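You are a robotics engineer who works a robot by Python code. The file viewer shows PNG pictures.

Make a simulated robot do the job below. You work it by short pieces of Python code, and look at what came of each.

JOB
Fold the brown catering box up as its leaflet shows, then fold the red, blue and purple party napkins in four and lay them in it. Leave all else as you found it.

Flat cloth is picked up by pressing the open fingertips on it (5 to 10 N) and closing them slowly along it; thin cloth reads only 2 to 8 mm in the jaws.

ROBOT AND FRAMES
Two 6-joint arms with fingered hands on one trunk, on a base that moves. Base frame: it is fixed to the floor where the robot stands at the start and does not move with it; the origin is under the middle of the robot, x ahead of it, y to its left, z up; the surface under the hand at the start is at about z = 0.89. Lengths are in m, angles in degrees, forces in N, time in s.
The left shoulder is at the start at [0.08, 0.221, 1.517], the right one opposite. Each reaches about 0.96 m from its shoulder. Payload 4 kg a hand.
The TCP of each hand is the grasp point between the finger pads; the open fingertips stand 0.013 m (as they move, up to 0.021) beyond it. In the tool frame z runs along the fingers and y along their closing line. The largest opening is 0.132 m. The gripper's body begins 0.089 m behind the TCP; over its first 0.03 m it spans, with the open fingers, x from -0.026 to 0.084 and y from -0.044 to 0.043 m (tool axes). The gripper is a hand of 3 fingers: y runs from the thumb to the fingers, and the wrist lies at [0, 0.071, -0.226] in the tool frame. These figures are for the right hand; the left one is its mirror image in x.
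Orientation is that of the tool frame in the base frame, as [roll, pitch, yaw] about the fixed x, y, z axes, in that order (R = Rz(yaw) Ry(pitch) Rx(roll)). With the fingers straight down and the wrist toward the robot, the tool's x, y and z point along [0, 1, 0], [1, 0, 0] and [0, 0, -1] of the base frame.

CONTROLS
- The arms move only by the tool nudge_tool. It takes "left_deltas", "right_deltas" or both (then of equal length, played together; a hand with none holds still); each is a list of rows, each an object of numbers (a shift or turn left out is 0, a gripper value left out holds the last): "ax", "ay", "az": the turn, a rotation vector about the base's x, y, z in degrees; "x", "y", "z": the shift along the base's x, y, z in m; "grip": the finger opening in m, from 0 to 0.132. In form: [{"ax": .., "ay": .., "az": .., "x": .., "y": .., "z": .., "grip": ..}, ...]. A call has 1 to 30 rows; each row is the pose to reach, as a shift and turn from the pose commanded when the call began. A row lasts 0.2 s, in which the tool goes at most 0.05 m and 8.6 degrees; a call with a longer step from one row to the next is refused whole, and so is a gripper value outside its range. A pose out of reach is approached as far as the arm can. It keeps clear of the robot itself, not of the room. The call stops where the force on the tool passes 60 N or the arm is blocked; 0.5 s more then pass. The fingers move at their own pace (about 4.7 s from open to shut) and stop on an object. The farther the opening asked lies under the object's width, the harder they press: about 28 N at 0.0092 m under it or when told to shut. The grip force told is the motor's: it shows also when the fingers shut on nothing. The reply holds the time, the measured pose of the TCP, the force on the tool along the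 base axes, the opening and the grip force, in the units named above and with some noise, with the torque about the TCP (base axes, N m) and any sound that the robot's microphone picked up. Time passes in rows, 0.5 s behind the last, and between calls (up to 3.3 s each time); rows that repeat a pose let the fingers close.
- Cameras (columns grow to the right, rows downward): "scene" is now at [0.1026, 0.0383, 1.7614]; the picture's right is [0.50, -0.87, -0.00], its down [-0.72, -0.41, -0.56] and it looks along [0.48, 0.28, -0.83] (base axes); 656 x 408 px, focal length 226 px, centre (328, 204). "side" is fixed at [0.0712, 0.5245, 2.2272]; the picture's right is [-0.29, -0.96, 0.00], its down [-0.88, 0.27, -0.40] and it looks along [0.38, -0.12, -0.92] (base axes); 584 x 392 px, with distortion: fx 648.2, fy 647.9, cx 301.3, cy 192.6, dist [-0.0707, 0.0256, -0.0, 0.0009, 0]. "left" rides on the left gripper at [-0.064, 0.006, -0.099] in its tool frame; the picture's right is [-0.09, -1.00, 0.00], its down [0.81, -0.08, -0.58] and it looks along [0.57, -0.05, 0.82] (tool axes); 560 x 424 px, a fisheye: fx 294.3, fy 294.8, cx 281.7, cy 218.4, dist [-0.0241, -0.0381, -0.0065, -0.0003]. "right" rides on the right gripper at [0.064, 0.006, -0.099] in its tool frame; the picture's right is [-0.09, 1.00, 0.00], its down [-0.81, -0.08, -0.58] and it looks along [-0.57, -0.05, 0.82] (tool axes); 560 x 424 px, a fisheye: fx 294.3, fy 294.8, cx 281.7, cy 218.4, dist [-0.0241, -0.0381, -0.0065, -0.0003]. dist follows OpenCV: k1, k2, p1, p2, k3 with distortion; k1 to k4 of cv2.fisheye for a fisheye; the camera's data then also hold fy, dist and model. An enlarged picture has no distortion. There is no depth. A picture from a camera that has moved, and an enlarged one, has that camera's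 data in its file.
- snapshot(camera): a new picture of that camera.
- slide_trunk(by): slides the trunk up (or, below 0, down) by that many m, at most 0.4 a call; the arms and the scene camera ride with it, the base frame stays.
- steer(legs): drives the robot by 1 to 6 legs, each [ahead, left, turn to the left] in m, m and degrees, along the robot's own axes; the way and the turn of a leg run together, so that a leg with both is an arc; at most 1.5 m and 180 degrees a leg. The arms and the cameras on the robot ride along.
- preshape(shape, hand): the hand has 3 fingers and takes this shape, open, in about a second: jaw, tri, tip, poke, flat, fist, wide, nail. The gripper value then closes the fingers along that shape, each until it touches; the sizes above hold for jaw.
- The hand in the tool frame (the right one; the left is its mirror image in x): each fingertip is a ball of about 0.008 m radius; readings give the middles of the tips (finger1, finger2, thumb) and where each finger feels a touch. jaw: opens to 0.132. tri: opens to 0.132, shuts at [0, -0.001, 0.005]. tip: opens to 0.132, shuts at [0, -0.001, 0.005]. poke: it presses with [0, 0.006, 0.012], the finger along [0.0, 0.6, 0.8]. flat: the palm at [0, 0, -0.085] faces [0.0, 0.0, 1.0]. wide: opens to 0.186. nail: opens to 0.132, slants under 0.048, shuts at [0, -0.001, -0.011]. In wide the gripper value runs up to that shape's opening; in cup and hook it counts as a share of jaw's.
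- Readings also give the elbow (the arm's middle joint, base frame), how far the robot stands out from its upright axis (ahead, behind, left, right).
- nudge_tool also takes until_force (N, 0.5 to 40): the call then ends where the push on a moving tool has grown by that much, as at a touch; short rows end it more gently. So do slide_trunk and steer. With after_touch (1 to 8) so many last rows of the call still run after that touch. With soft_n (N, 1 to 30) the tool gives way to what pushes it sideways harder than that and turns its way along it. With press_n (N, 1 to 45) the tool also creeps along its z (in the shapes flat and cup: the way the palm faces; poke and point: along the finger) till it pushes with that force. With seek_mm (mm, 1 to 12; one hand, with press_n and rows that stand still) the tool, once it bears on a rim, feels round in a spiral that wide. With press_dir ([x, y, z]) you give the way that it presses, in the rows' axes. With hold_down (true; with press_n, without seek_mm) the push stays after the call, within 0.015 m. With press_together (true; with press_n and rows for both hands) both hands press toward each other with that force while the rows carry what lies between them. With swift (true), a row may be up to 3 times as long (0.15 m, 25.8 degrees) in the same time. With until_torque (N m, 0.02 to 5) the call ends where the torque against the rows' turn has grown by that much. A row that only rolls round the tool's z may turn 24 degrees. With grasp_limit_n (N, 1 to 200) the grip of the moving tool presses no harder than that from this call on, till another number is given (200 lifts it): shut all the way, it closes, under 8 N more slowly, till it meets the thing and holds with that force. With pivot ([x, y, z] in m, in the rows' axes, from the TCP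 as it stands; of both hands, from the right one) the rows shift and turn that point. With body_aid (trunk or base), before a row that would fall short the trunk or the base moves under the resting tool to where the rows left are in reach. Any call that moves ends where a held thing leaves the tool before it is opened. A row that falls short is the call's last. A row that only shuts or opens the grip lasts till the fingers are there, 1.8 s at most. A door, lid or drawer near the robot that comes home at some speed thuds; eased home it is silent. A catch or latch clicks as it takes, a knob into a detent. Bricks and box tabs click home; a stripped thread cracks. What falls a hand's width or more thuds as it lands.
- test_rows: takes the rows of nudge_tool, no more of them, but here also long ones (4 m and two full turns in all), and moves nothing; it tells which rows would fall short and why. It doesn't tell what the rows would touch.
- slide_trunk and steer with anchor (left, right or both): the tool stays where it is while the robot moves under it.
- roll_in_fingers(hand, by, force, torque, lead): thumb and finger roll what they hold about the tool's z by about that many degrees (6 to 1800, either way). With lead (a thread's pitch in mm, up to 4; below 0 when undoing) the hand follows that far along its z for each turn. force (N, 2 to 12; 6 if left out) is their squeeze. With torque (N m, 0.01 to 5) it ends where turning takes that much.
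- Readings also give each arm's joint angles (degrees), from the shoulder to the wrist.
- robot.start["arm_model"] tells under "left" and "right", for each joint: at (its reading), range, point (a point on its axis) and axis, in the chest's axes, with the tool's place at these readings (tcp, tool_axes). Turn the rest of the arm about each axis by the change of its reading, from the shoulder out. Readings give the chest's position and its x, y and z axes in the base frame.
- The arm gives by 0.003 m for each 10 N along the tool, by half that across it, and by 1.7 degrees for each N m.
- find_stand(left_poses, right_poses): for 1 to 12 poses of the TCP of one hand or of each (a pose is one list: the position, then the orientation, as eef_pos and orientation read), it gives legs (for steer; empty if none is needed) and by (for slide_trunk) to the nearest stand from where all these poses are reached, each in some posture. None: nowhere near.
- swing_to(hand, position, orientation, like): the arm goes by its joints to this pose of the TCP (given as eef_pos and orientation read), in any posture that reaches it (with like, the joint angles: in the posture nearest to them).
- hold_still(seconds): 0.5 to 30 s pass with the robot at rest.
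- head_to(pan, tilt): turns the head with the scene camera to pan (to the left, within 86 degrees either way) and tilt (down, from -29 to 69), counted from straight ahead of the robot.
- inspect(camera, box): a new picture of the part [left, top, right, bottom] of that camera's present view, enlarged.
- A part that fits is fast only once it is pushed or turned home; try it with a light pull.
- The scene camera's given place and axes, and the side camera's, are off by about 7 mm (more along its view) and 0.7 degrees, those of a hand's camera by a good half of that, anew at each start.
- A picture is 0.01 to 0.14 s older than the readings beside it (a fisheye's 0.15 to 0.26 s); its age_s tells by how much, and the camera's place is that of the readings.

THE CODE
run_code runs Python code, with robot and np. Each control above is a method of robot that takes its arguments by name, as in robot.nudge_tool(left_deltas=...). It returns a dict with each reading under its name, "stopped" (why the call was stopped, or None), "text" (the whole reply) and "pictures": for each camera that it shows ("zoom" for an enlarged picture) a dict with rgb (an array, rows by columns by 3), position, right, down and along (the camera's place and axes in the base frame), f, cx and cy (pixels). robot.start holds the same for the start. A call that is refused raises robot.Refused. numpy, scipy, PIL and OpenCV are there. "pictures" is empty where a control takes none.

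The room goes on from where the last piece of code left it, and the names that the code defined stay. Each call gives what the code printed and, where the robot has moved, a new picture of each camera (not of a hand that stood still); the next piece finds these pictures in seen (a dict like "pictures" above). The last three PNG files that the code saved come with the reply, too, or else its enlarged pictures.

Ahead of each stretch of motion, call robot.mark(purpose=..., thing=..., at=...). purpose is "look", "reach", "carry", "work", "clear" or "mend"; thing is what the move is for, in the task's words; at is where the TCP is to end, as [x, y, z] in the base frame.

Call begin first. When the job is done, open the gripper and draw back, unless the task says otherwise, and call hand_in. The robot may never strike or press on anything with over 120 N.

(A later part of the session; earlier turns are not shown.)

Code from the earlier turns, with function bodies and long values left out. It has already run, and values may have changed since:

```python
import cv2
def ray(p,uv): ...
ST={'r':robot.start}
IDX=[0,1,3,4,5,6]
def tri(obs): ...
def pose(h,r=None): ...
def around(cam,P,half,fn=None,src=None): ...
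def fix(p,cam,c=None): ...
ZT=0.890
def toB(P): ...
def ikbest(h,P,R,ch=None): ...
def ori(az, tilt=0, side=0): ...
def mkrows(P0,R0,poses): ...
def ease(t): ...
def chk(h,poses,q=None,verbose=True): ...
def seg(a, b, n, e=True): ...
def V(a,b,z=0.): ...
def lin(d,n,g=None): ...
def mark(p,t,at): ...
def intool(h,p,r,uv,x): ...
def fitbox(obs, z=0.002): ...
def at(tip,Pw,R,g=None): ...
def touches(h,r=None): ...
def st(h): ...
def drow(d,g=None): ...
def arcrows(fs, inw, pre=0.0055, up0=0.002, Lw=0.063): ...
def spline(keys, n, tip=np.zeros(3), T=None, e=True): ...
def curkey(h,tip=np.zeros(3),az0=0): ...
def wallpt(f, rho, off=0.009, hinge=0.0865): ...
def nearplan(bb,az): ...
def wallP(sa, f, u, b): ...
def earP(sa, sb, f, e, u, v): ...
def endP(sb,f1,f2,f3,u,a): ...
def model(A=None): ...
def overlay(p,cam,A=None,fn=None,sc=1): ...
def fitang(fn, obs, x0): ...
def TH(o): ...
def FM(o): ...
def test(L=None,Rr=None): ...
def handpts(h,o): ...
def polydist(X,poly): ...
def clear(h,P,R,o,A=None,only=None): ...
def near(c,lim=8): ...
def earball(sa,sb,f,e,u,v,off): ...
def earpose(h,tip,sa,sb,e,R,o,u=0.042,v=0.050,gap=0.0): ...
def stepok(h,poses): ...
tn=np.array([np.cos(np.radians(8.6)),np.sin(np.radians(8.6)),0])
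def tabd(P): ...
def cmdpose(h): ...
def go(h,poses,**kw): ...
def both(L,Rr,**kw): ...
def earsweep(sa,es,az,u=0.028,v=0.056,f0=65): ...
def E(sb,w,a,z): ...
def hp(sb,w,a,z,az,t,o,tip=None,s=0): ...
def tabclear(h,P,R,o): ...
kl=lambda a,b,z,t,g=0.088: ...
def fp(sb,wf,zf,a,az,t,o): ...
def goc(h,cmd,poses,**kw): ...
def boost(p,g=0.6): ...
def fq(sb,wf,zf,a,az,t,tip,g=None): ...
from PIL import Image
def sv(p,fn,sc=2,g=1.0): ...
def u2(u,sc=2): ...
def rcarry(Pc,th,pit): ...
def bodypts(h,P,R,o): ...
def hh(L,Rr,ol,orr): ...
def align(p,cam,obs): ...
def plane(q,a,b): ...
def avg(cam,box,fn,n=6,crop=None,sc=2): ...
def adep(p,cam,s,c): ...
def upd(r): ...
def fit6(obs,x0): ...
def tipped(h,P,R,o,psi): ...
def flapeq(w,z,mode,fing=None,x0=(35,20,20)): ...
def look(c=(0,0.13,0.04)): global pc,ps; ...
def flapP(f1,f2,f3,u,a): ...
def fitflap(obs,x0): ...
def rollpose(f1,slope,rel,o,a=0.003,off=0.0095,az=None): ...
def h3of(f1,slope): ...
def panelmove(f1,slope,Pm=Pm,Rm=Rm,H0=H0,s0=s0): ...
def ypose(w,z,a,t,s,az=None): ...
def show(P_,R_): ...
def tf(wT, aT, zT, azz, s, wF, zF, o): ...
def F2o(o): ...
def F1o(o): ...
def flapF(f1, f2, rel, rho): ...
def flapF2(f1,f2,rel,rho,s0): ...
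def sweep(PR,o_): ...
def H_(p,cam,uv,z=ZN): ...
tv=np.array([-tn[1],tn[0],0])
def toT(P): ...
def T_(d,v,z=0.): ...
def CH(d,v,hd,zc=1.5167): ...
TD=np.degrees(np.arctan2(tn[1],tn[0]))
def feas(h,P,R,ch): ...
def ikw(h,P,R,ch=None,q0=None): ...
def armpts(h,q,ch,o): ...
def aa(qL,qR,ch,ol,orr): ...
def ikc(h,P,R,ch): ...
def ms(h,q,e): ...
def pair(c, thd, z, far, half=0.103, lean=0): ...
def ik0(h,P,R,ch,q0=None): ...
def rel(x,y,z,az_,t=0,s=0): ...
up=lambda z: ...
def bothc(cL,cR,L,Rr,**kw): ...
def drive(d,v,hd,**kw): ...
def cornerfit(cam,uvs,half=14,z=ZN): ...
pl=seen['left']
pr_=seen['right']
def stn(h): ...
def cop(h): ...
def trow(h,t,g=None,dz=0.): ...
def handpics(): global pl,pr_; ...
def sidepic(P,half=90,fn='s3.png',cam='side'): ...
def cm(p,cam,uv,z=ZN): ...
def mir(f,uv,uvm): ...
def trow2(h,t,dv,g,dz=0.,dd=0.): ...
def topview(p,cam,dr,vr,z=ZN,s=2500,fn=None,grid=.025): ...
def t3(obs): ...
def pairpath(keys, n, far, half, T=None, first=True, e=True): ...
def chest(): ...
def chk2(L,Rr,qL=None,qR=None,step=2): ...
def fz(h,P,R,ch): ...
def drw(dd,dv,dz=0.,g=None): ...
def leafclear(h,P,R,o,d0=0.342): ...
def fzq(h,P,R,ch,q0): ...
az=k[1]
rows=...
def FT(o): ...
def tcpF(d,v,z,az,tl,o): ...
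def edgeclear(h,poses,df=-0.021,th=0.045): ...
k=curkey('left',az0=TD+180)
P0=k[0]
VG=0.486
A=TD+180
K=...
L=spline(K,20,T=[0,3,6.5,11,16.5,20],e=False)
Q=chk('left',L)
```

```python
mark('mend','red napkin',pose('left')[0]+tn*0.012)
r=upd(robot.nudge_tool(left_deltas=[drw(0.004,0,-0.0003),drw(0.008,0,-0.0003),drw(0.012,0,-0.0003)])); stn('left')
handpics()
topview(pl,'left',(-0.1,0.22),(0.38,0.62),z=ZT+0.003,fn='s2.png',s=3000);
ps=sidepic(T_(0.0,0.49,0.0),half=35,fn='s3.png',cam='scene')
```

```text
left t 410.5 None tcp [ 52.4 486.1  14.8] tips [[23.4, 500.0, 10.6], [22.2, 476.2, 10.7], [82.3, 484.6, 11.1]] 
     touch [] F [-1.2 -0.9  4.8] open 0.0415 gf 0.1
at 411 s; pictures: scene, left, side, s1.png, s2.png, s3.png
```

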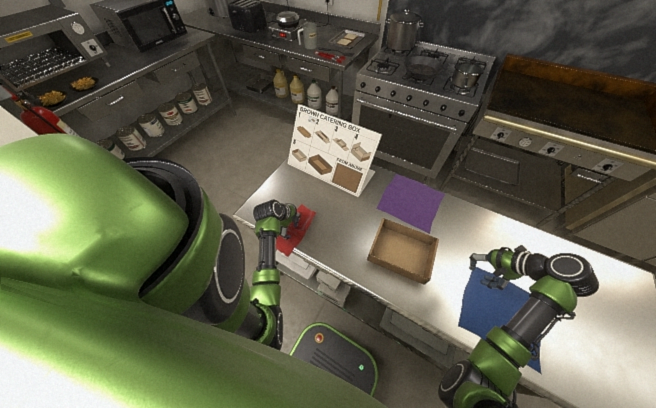

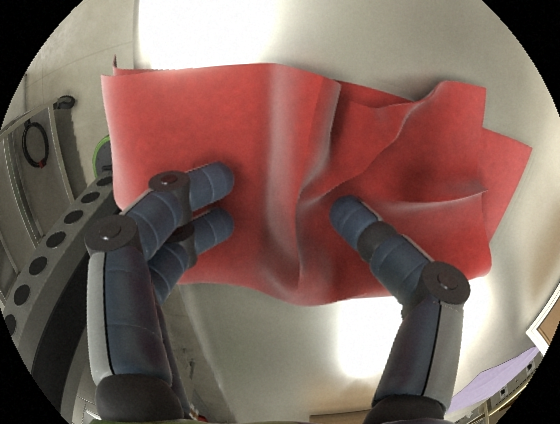

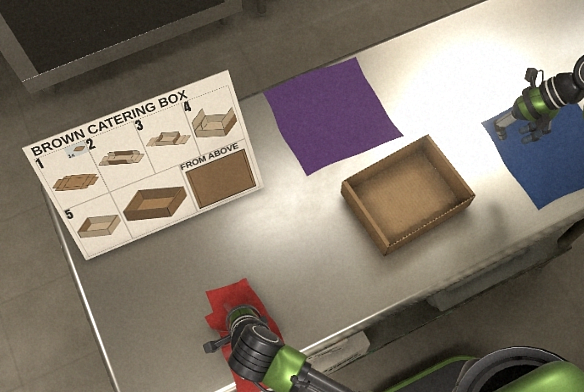

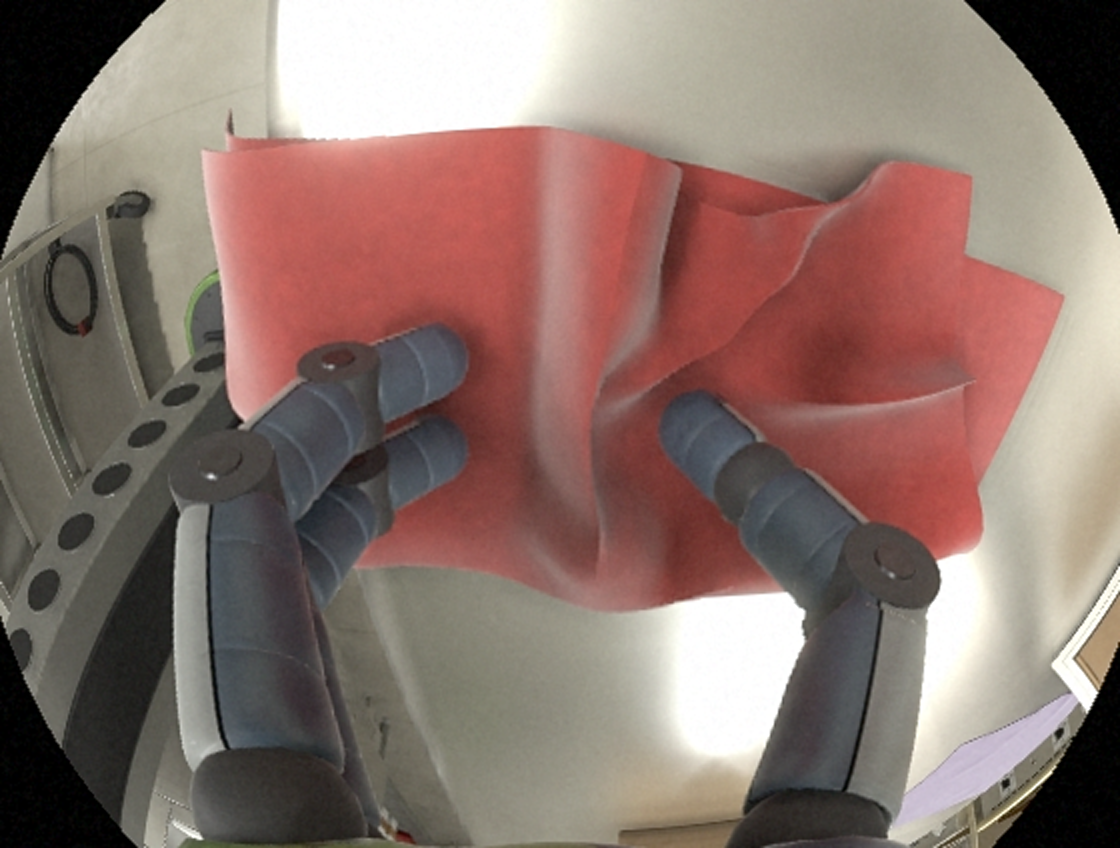

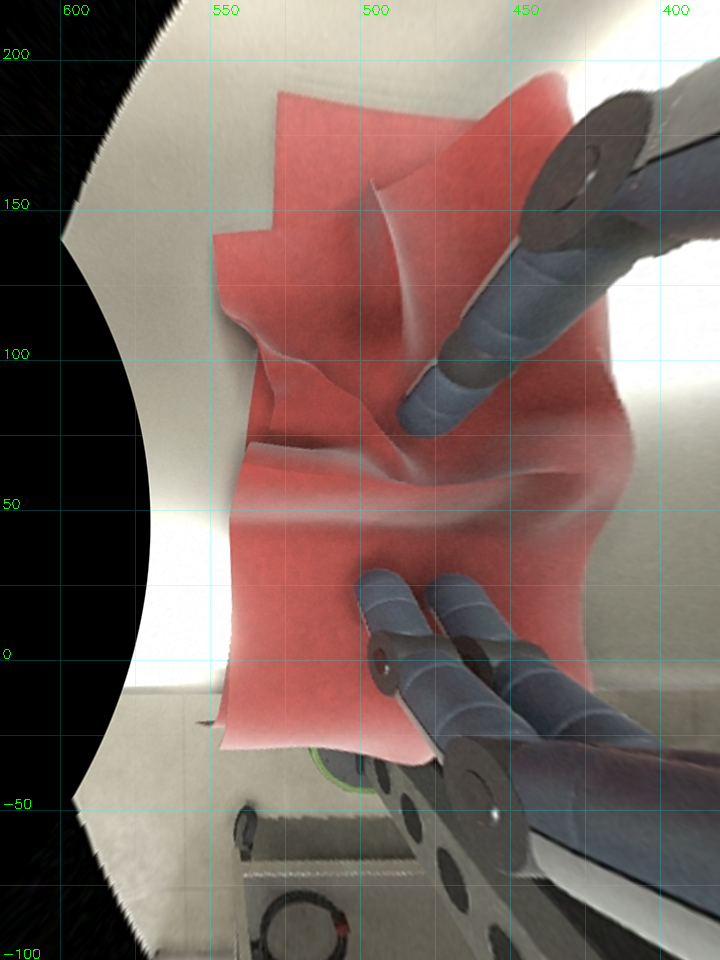

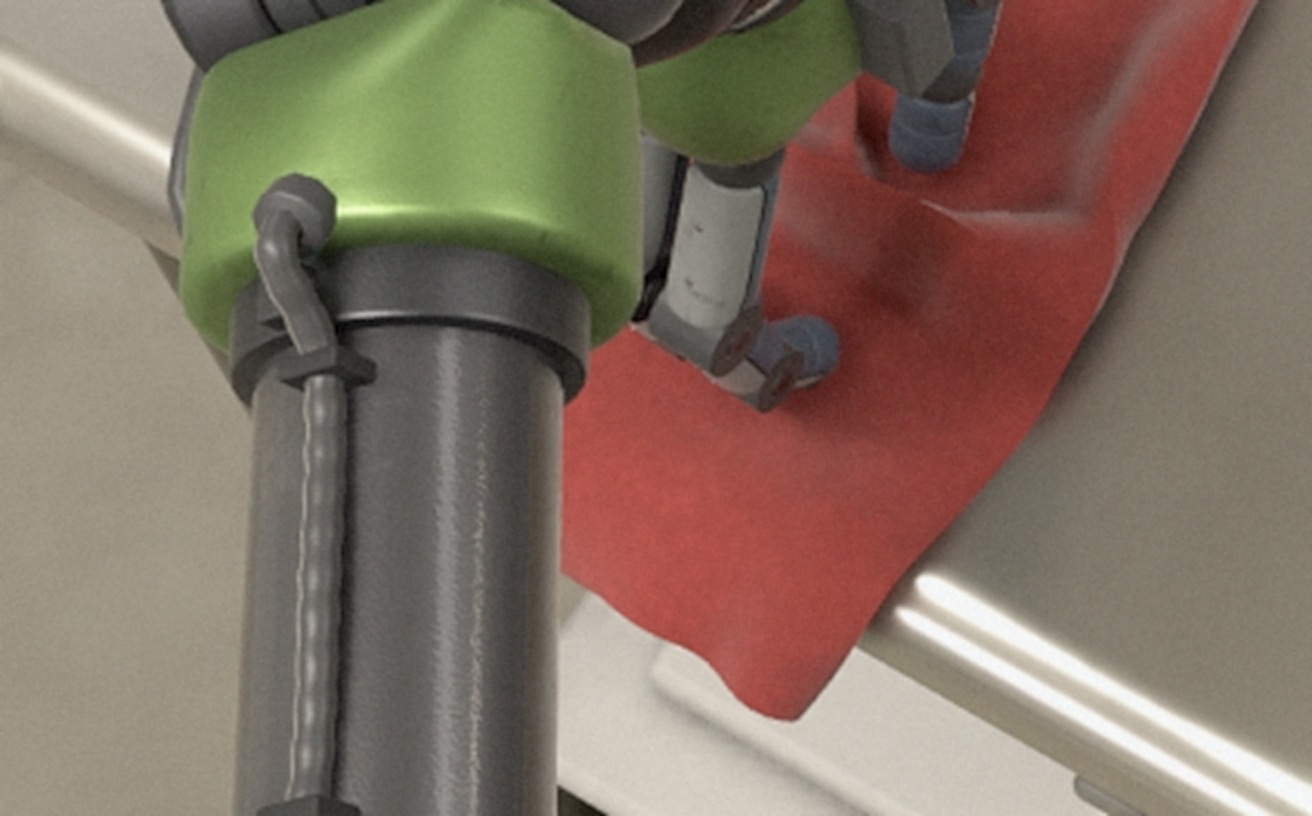

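```python
k=curkey('left',az0=TD+180); P0=k[0]
K=[k,(P0+tn*0.005,k[1],k[2],0,0.042),(P0+tn*0.002+up(0.028),A,3,0,0.045),(T_(-0.01,VG,0.052),A,25,0,0.055),(tcpF(-0.070,VG,-0.005,A,48,0.055),A,48,0,0.055),(tcpF(-0.060,VG,-0.033,A,55,0.055),A,55,0,0.055)]
L=spline(K,18,T=[0,2,5,9.5,14.5,18],e=False)
print(test(L),stepok('left',L)); print(edgeclear('left',L)[-4:])
mark('reach','red napkin',L[-1][0])
r=go('left',L); stn('left')
handpics()
ps=sidepic(T_(0.0,0.49,0.0),half=40,fn='s2.png',cam='scene')
ps2=sidepic(T_(0.04,0.49,0.0),half=70,fn='s3.png',cam='side')
```

```text
left max step [0.019 5.706] 18
True True
[(38, 'th0.0'), (33, 'th0.0'), (26, 'th0.0'), (18, 'th0.0')]
  left t 414.8 None tcp [-43.8 486.4  -0.3] tips [[-59.4, 498.4, -31.5], [-59.7, 474.4, -31.5], [-19.8, 486.6, 27.4]] 
     touch [] F [ 1.8 -1.1  7. ] open 0.0545 gf 0.1
at 415 s; pictures: scene, left, side, s1.png, s2.png, s3.png
```

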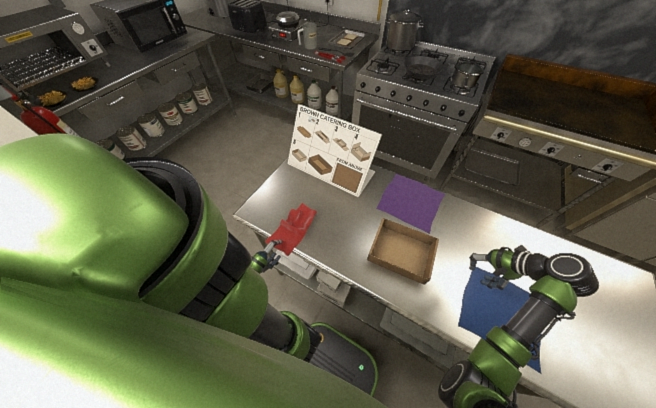

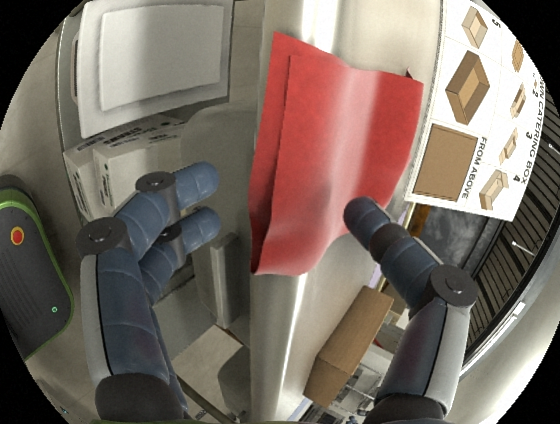

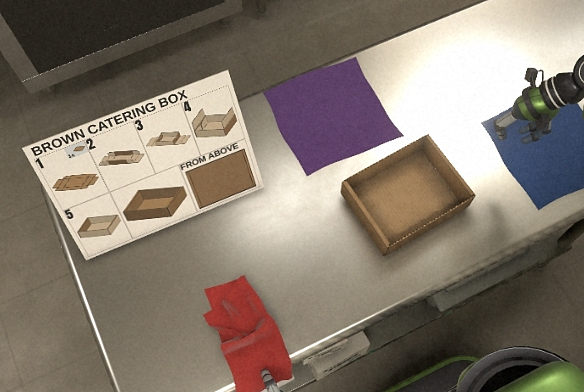

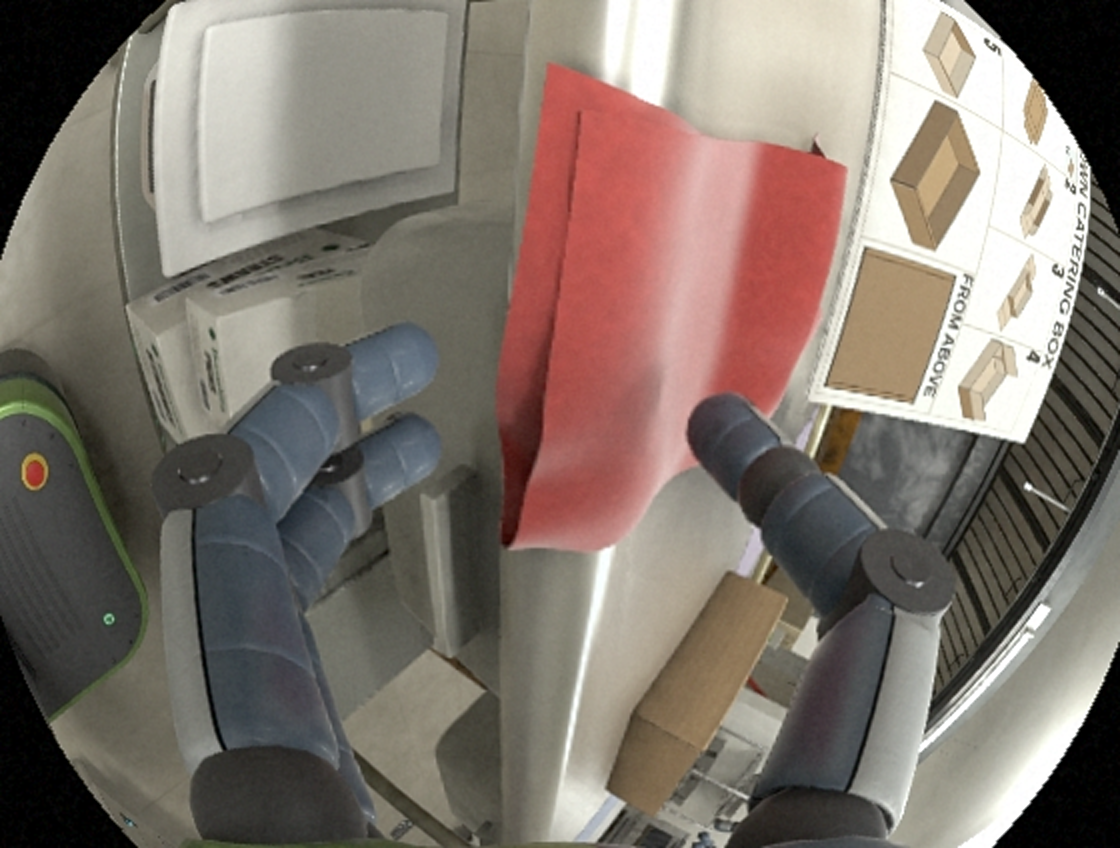

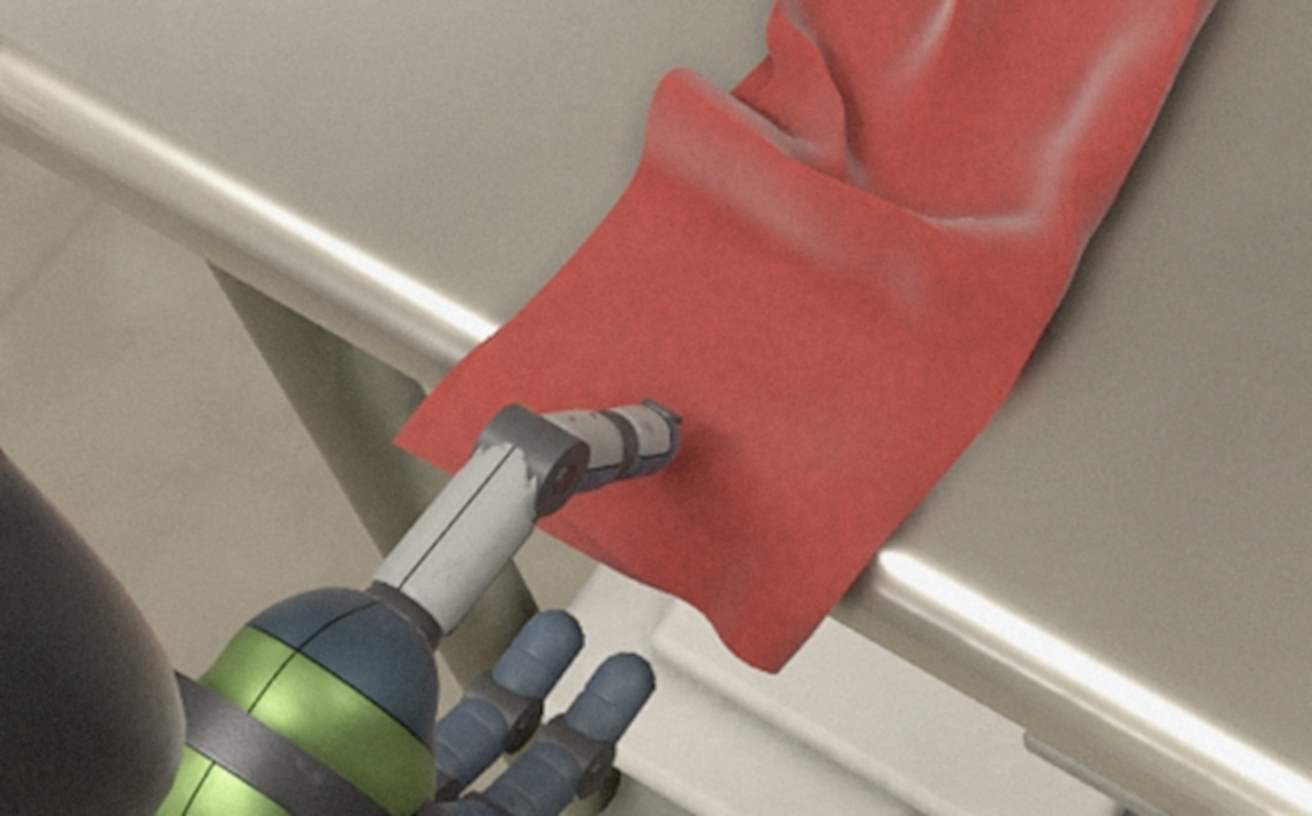

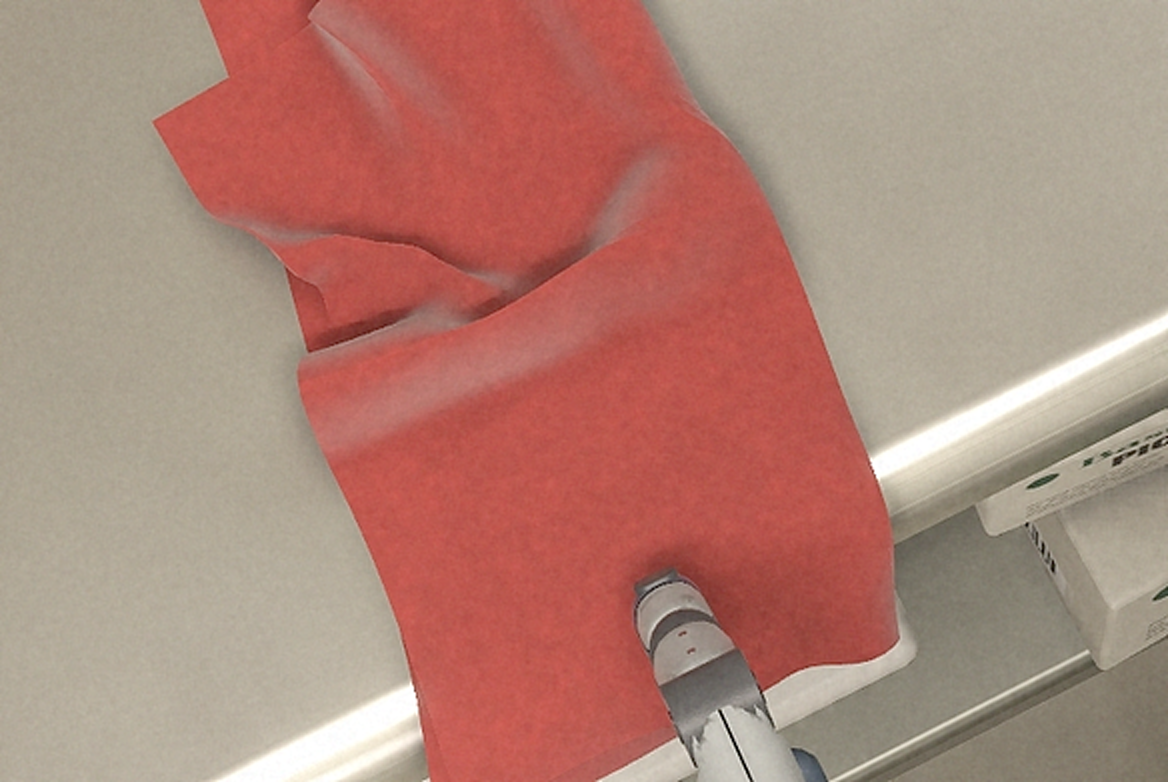

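```python
print('hem corner',t3([(pl,'left',(548,64)),(ps,'scene',(393,443))]))
print('fold corner',t3([(pl,'left',(507,547)),(ps,'scene',(775,672)),(ps2,'side',(897,645))]))
def atv(p,cam,uv,v):
    o,d=ray(fix(p,cam),u2(uv)); t=(v-toT(o)[1])/(d@tv); return (1000*toT(o+t*d)).round(1)
def curve_x(pA,cA,ptsA,pB,cB,ptsB):
    # meet two picture curves of one 3D curve
    S=np.array([np.array(a)*(1-t)+np.array(b)*t for a,b in zip(ptsB[:-1],ptsB[1:]) for t in np.linspace(0,1,40)]); out=[]
    for uv in ptsA:
        o1,d1=ray(fix(pA,cA),u2(uv)); best=None
        for s in S:
            o2,d2=ray(fix(pB,cB),u2(s)); n=np.cross(d1,d2); e=abs((o2-o1)@n)/np.linalg.norm(n)
            if best is None or e<best[0]: best=(e,s)
        out.append(((1000*toT(tri([(fix(pA,cA),u2(uv)),(fix(pB,cB),u2(best[1]))]))).round(1).tolist(),round(best[0]*1000,1)))
    return out
print('bottom end',curve_x(pl,'left',[(530,180),(512,290),(498,380),(500,450)],ps,'scene',[(393,443),(455,473),(540,528),(620,573),(690,602),(740,655),(775,672)]))
print('top end',curve_x(pl,'left',[(572,200),(556,320),(545,400),(530,480)],ps,'scene',[(420,425),(545,518),(620,560),(690,600),(740,655),(775,672)]))
print('tips',t3([(pl,'left',(408,353)),(ps,'scene',(556,636))]),t3([(pl,'left',(413,443)),(ps,'scene',(628,680))]))
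# table's lower front edge
print('front',curve_x(pl,'left',[(501,600),(500,700)],ps,'scene',[(830,612),(1025,725),(1170,812)]))
```

```text
hem corner (array([-42. , 557.9, -12.4]), [[8.0, -8.2], [4.9, 6.7]])
fold corner (array([-42.6, 439.4, -16. ]), [[0.5, -2.3], [-7.2, 3.1], [3.8, -8.3]])
bottom end [([-38.6, 532.3, -18.3], np.float64(0.2)), ([-38.2, 507.6, -21.5], np.float64(0.1)), ([-35.2, 482.3, -26.8], np.float64(0.1)), ([-36.6, 463.6, -24.1], np.float64(0.1))]
top end [([-36.8, 529.5, -9.4], np.float64(0.1)), ([-38.5, 504.6, -9.3], np.float64(0.1)), ([-37.7, 484.4, -10.9], np.float64(0.0)), ([-38.7, 461.0, -12.8], np.float64(0.1))]
tips (array([-58.7, 497.6, -30.8]), [[4.1, -2.7], [0.2, 3.7]]) (array([-58.7, 474.6, -31.1]), [[3.1, -1.9], [-0.0, 3.0]])
front [([-14.4, 370.3, -40.3], np.float64(0.1)), ([-26.2, 331.9, -23.5], np.float64(14.0))]
at 415 s; pictures: none, as the robot has not moved
```

```python
k=curkey('left',az0=TD+180); VG=0.490
path=[(-0.052,-0.040,0.060),(-0.042,-0.043,0.064),(-0.033,-0.041,0.066),(-0.029,-0.034,0.066),(-0.0285,-0.027,0.061),(-0.0285,-0.020,0.056),(-0.0285,-0.013,0.051),(-0.028,-0.007,0.046),(-0.028,-0.002,0.041)]
L=[(tcpF(d,VG,z,A,55,o),ori(A,55),o) for d,z,o in path]
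print(test(L),stepok('left',L)); print(edgeclear('left',L,df=-0.017))
mark('reach','red napkin',L[-1][0])
r=go('left',L); stn('left')
handpics()
ps=sidepic(T_(0.0,0.49,0.0),half=40,fn='s2.png',cam='scene')
ps2=sidepic(T_(0.04,0.49,0.0),half=70,fn='s3.png',cam='side')
```

```text
left max step [0.012 0.245] 9
True True
[(16, 'th0.0'), (16, 'th0.0'), (8, 'f10.0'), (4, 'f10.0'), (3, 'f20.0'), (3, 'f20.0'), (3, 'f20.0'), (3, 'f20.0'), (3, 'f20.0')]
  left t 417.3 None tcp [-16.1 489.4  23.7] tips [[-29.4, 501.9, -3.4], [-29.5, 477.7, -2.3], [2.7, 490.0, 43.6]] 
     touch [[-20.3, 503.2, -7.0], [-20.4, 482.2, -6.5], None] F [-0.9 -1.8  7.1] open 0.0415 gf 0.1
at 417 s; pictures: scene, left, side, s1.png, s2.png, s3.png
```

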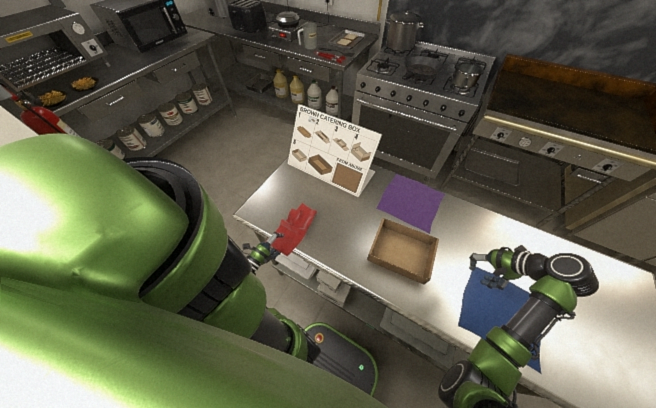

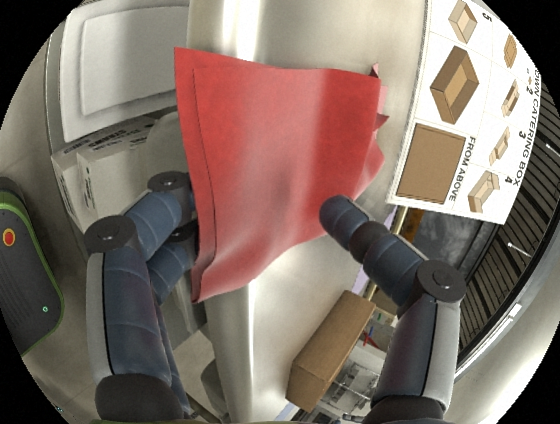

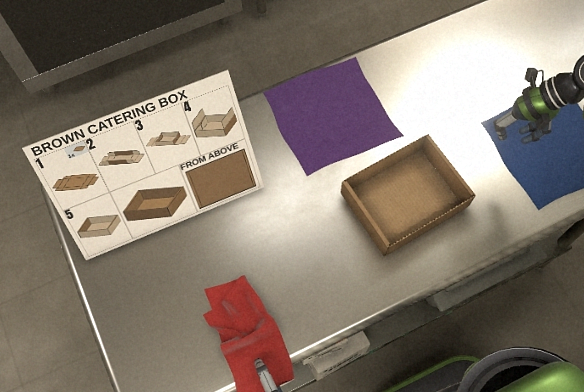

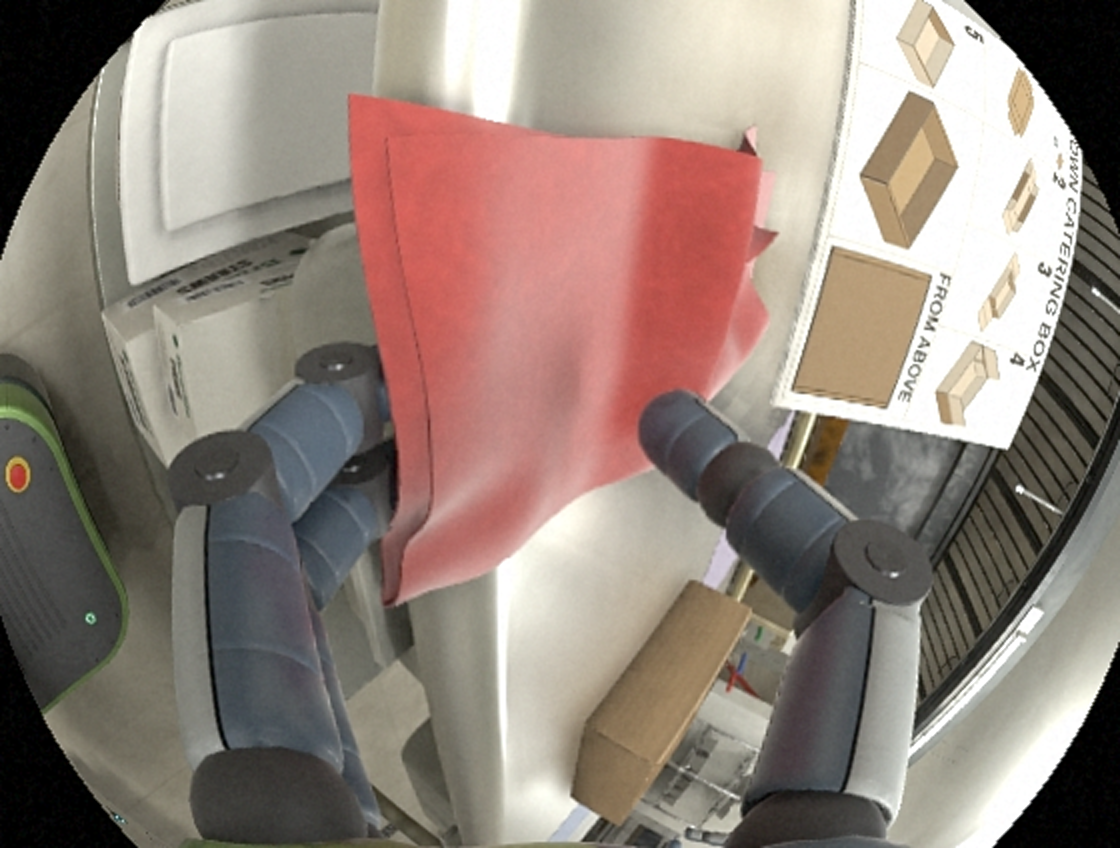

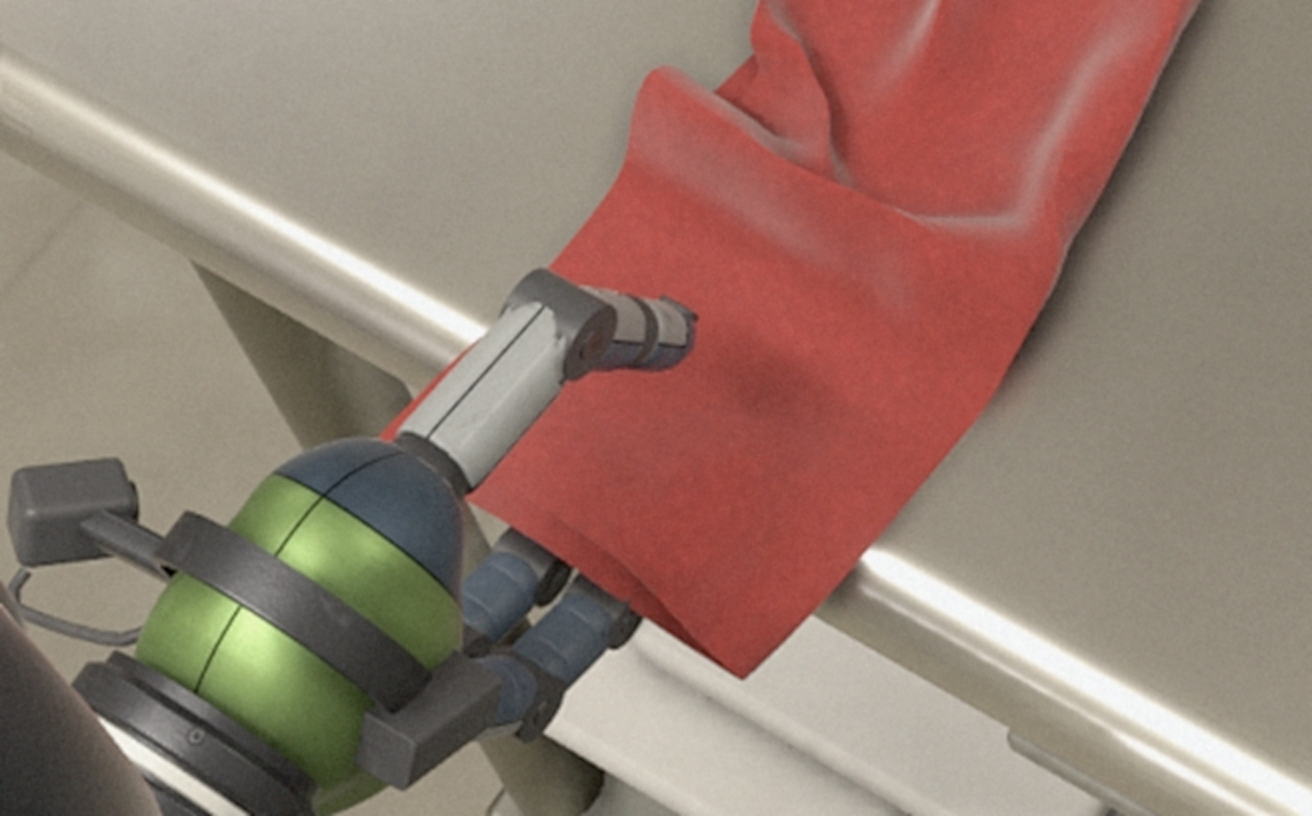

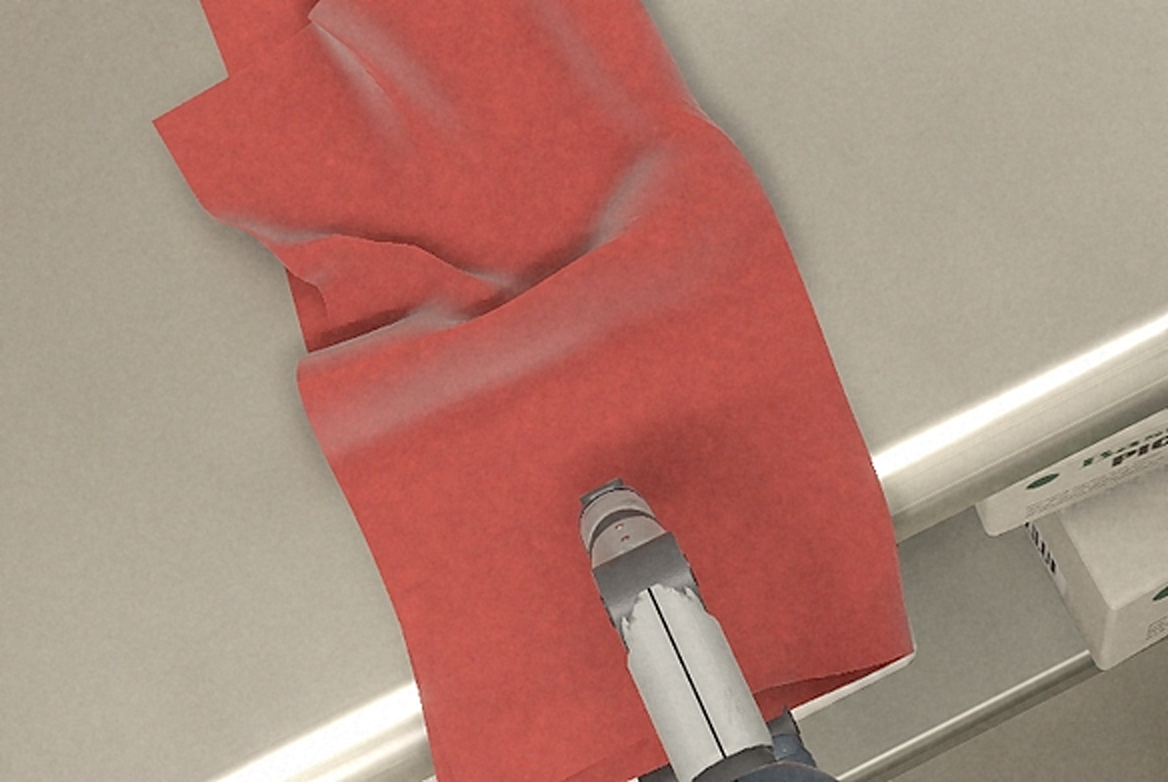

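```python
path=[(-0.0305,0.003,0.036),(-0.030,0.008,0.031),(-0.0285,0.012,0.026),(-0.0265,0.014,0.021),(-0.0245,0.015,0.016),(-0.0225,0.016,0.011),(-0.021,0.017,0.006)]
L=[(tcpF(d,VG,z,A,55,o),ori(A,55),o) for d,z,o in path]; L.append((L[-1][0],L[-1][1],0.0))
mark('reach','red napkin',L[-1][0])
r=go('left',L,grasp_limit_n=12); stn('left')
handpics()
ps=sidepic(T_(0.0,0.49,0.0),half=40,fn='s2.png',cam='scene')
ps2=sidepic(T_(0.04,0.49,0.0),half=70,fn='s3.png',cam='side')
```

```text
left t 421.2 None tcp [-17.9 490.   28.7] tips [[-16.4, 501.8, 20.6], [-15.5, 477.7, 22.4], [-9.6, 490.1, 31.2]] 
     touch [] F [ 0.9 -2.3  6.3] open 0.0 gf 12.5
at 426 s; pictures: scene, left, side, s1.png, s2.png, s3.png
```

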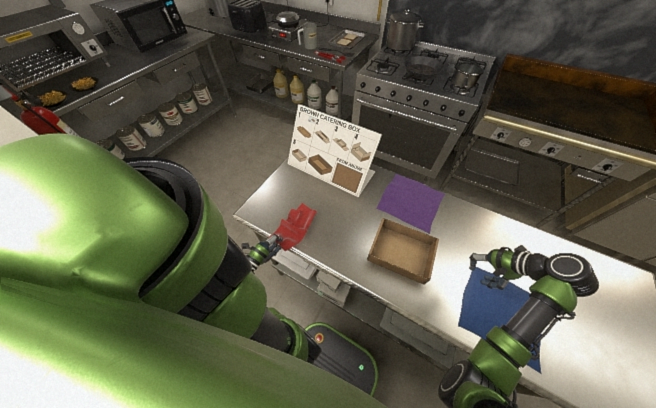

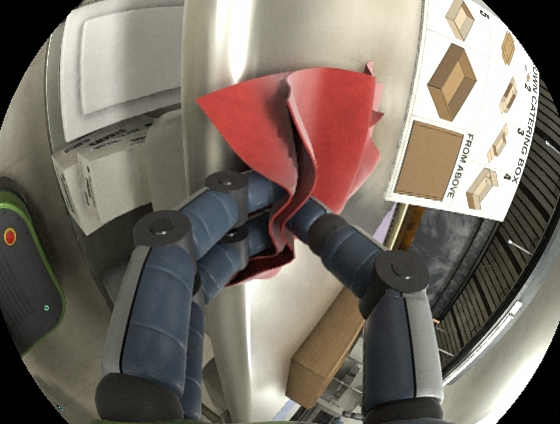

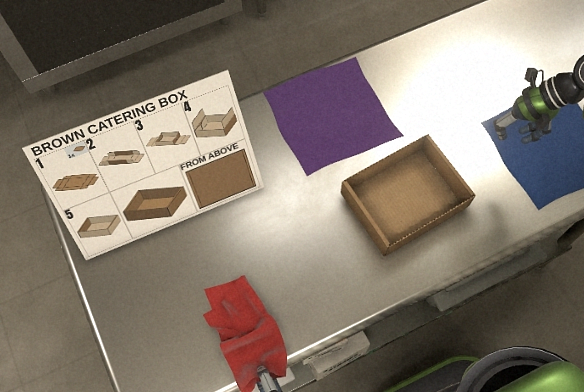

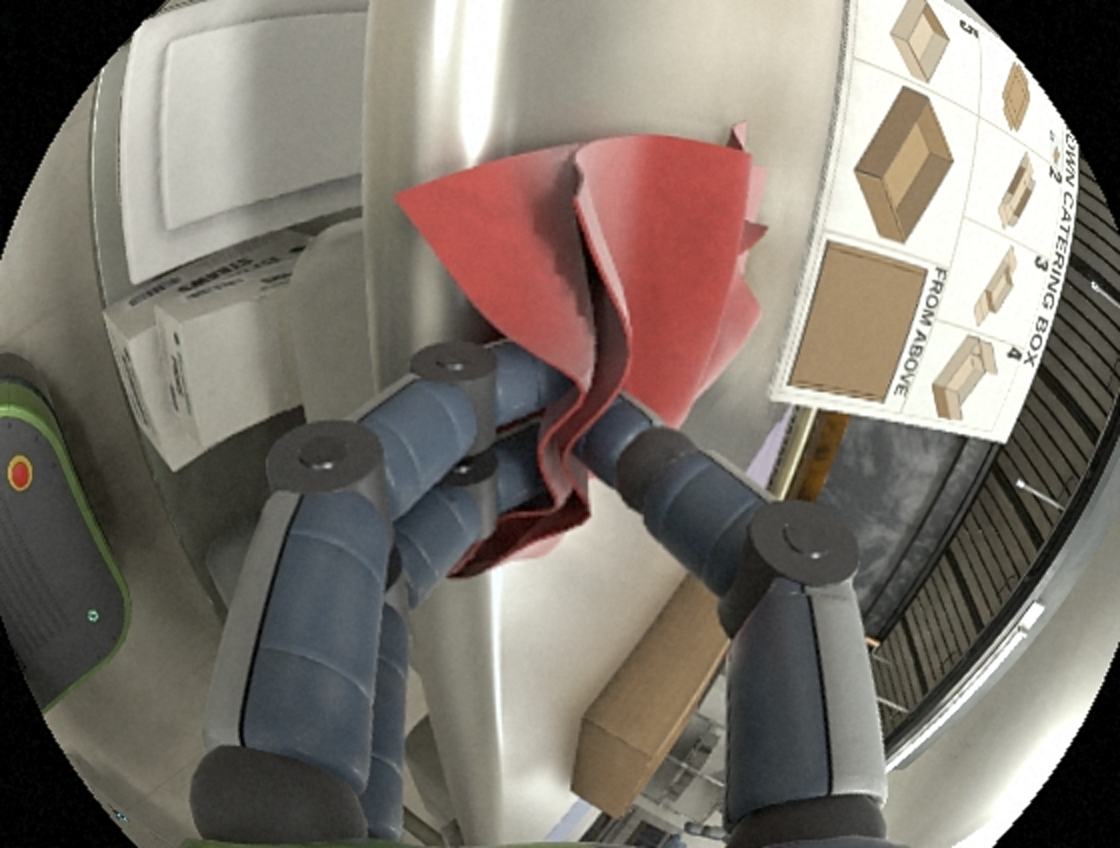

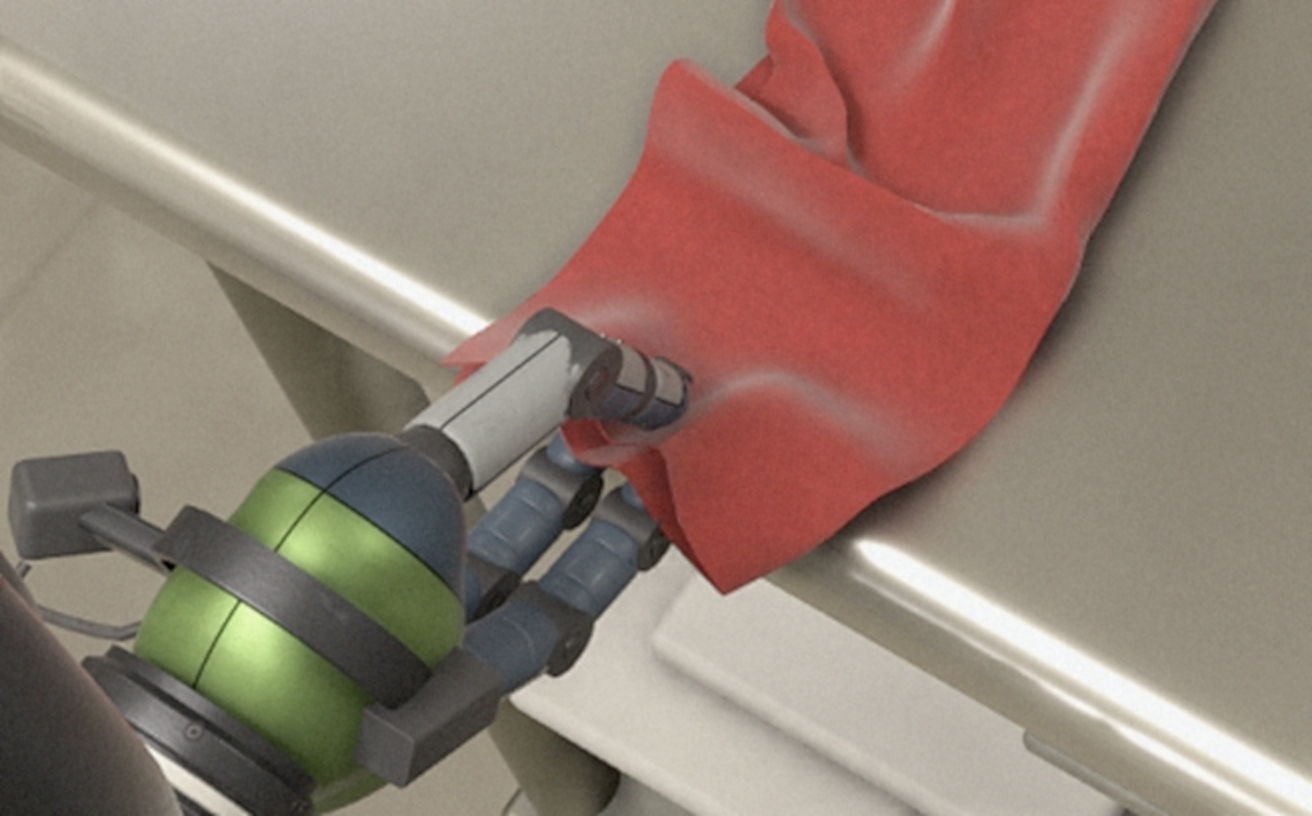

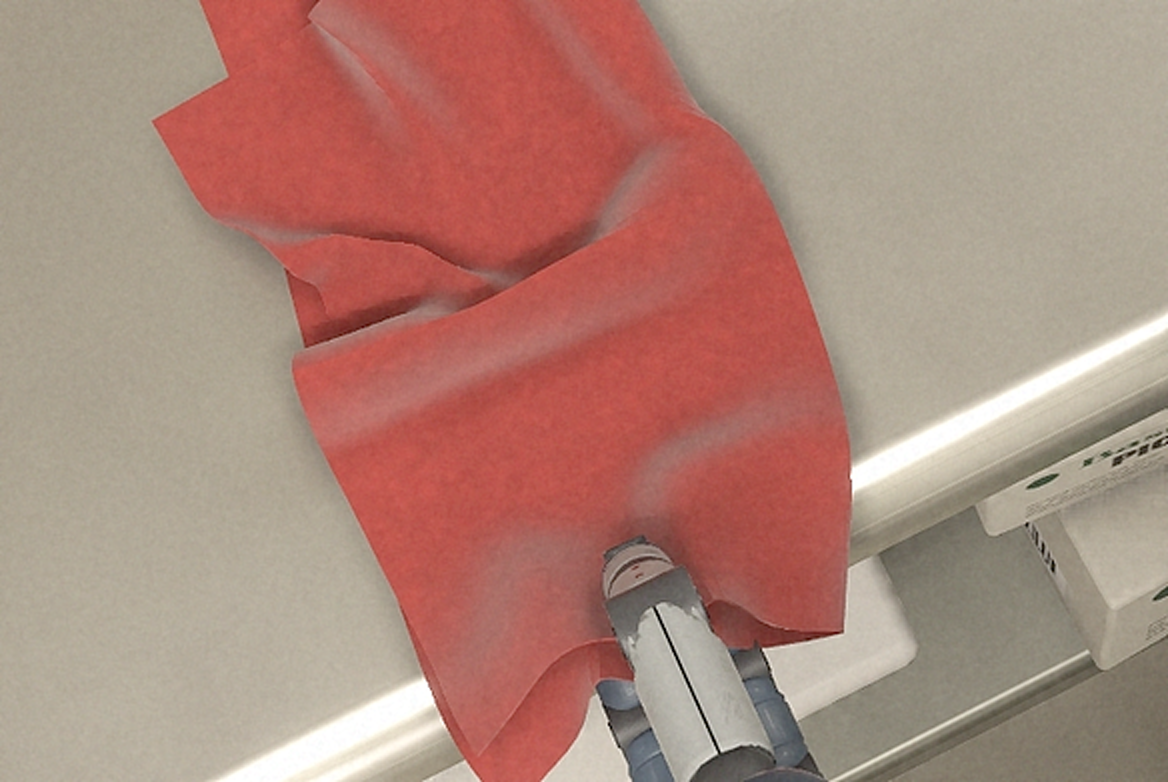

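```python
print(ST['r']['trunk travel left (down, up)'])
mark('work','red napkin',T_(0.15,0.40,0.29))
r=upd(robot.slide_trunk(by=0.066)); stn('left'); print(r['chest position'])
k=curkey('left',az0=TD+180)
K=[k,(T_(0.045,0.485,0.18),TD+176,32,0,None),(T_(0.11,0.46,0.255),TD+168,10,0,None),(T_(0.15,0.40,0.29),TD+150,0,0,None)]
L=spline(K,17,T=[0,5,11,17])
print(test(L),stepok('left',L)); Q=chk('left',L); print(Q[::3,IDX].round(0))
```

```text
[-0.769, 0.071]
  left t 428.5 None tcp [-18.4 489.8  94. ] tips [[-17.2, 502.2, 86.1], [-16.1, 477.4, 87.7], [-10.2, 489.9, 96.5]] 
     touch [] F [ 2.  -1.7  6.2] open 0.0 gf 12.4
[-0.0017, 0.0825, 1.583]
left max step [0.024 5.469] 17
True True
left bad [] min margin 15.7 end [ 20.   9. 119.  30. -99. 143.]
[[ 78. -24.  94.  96. -80.  70.]
 [ 64. -25. 111.  81. -65.  90.]
 [ 47. -17. 122.  53. -65. 122.]
 [ 34.  -4. 124.  34. -81. 142.]
 [ 26.   5. 122.  30. -92. 145.]
 [ 21.   9. 120.  30. -98. 143.]]
at 429 s; pictures: scene, right, left, side
```

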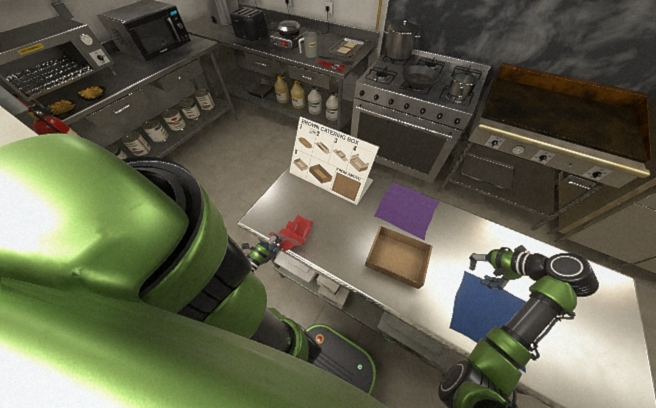

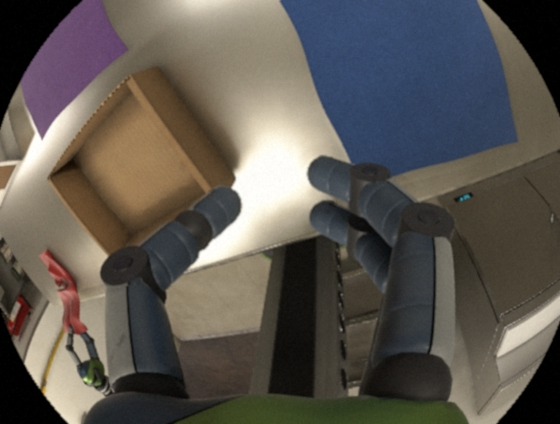

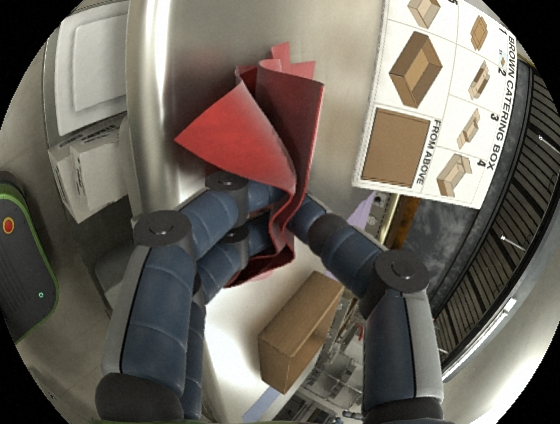

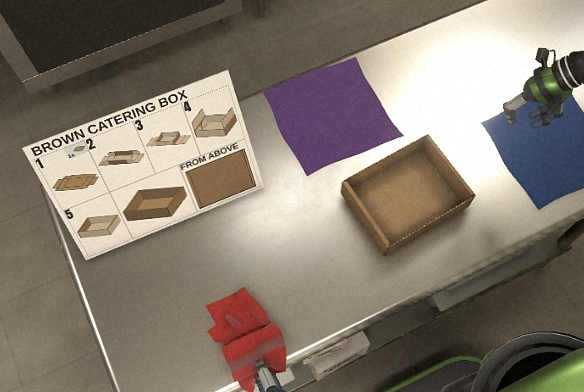

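```python
mark('carry','red napkin',L[-1][0])
r=go('left',L); stn('left')
handpics()
ps=sidepic(T_(0.15,0.40,0.17),half=60,fn='s2.png',cam='scene')
pzr=around('right',T_(0.15,0.40,0.17),90,None,src=pr_); Image.fromarray(cv2.resize(boost(pzr,0.8),None,fx=2,fy=2,interpolation=cv2.INTER_CUBIC)).save('s3.png')
```

```text
left t 434.5 None tcp [150.5 401.  290.1] tips [[152.6, 414.4, 284.4], [141.1, 392.3, 284.5], [156.5, 397.8, 284.8]] 
     touch [] F [-0.4 -0.5  2.5] open 0.0 gf 11.8
at 435 s; pictures: scene, left, side, s1.png, s2.png, s3.png
```

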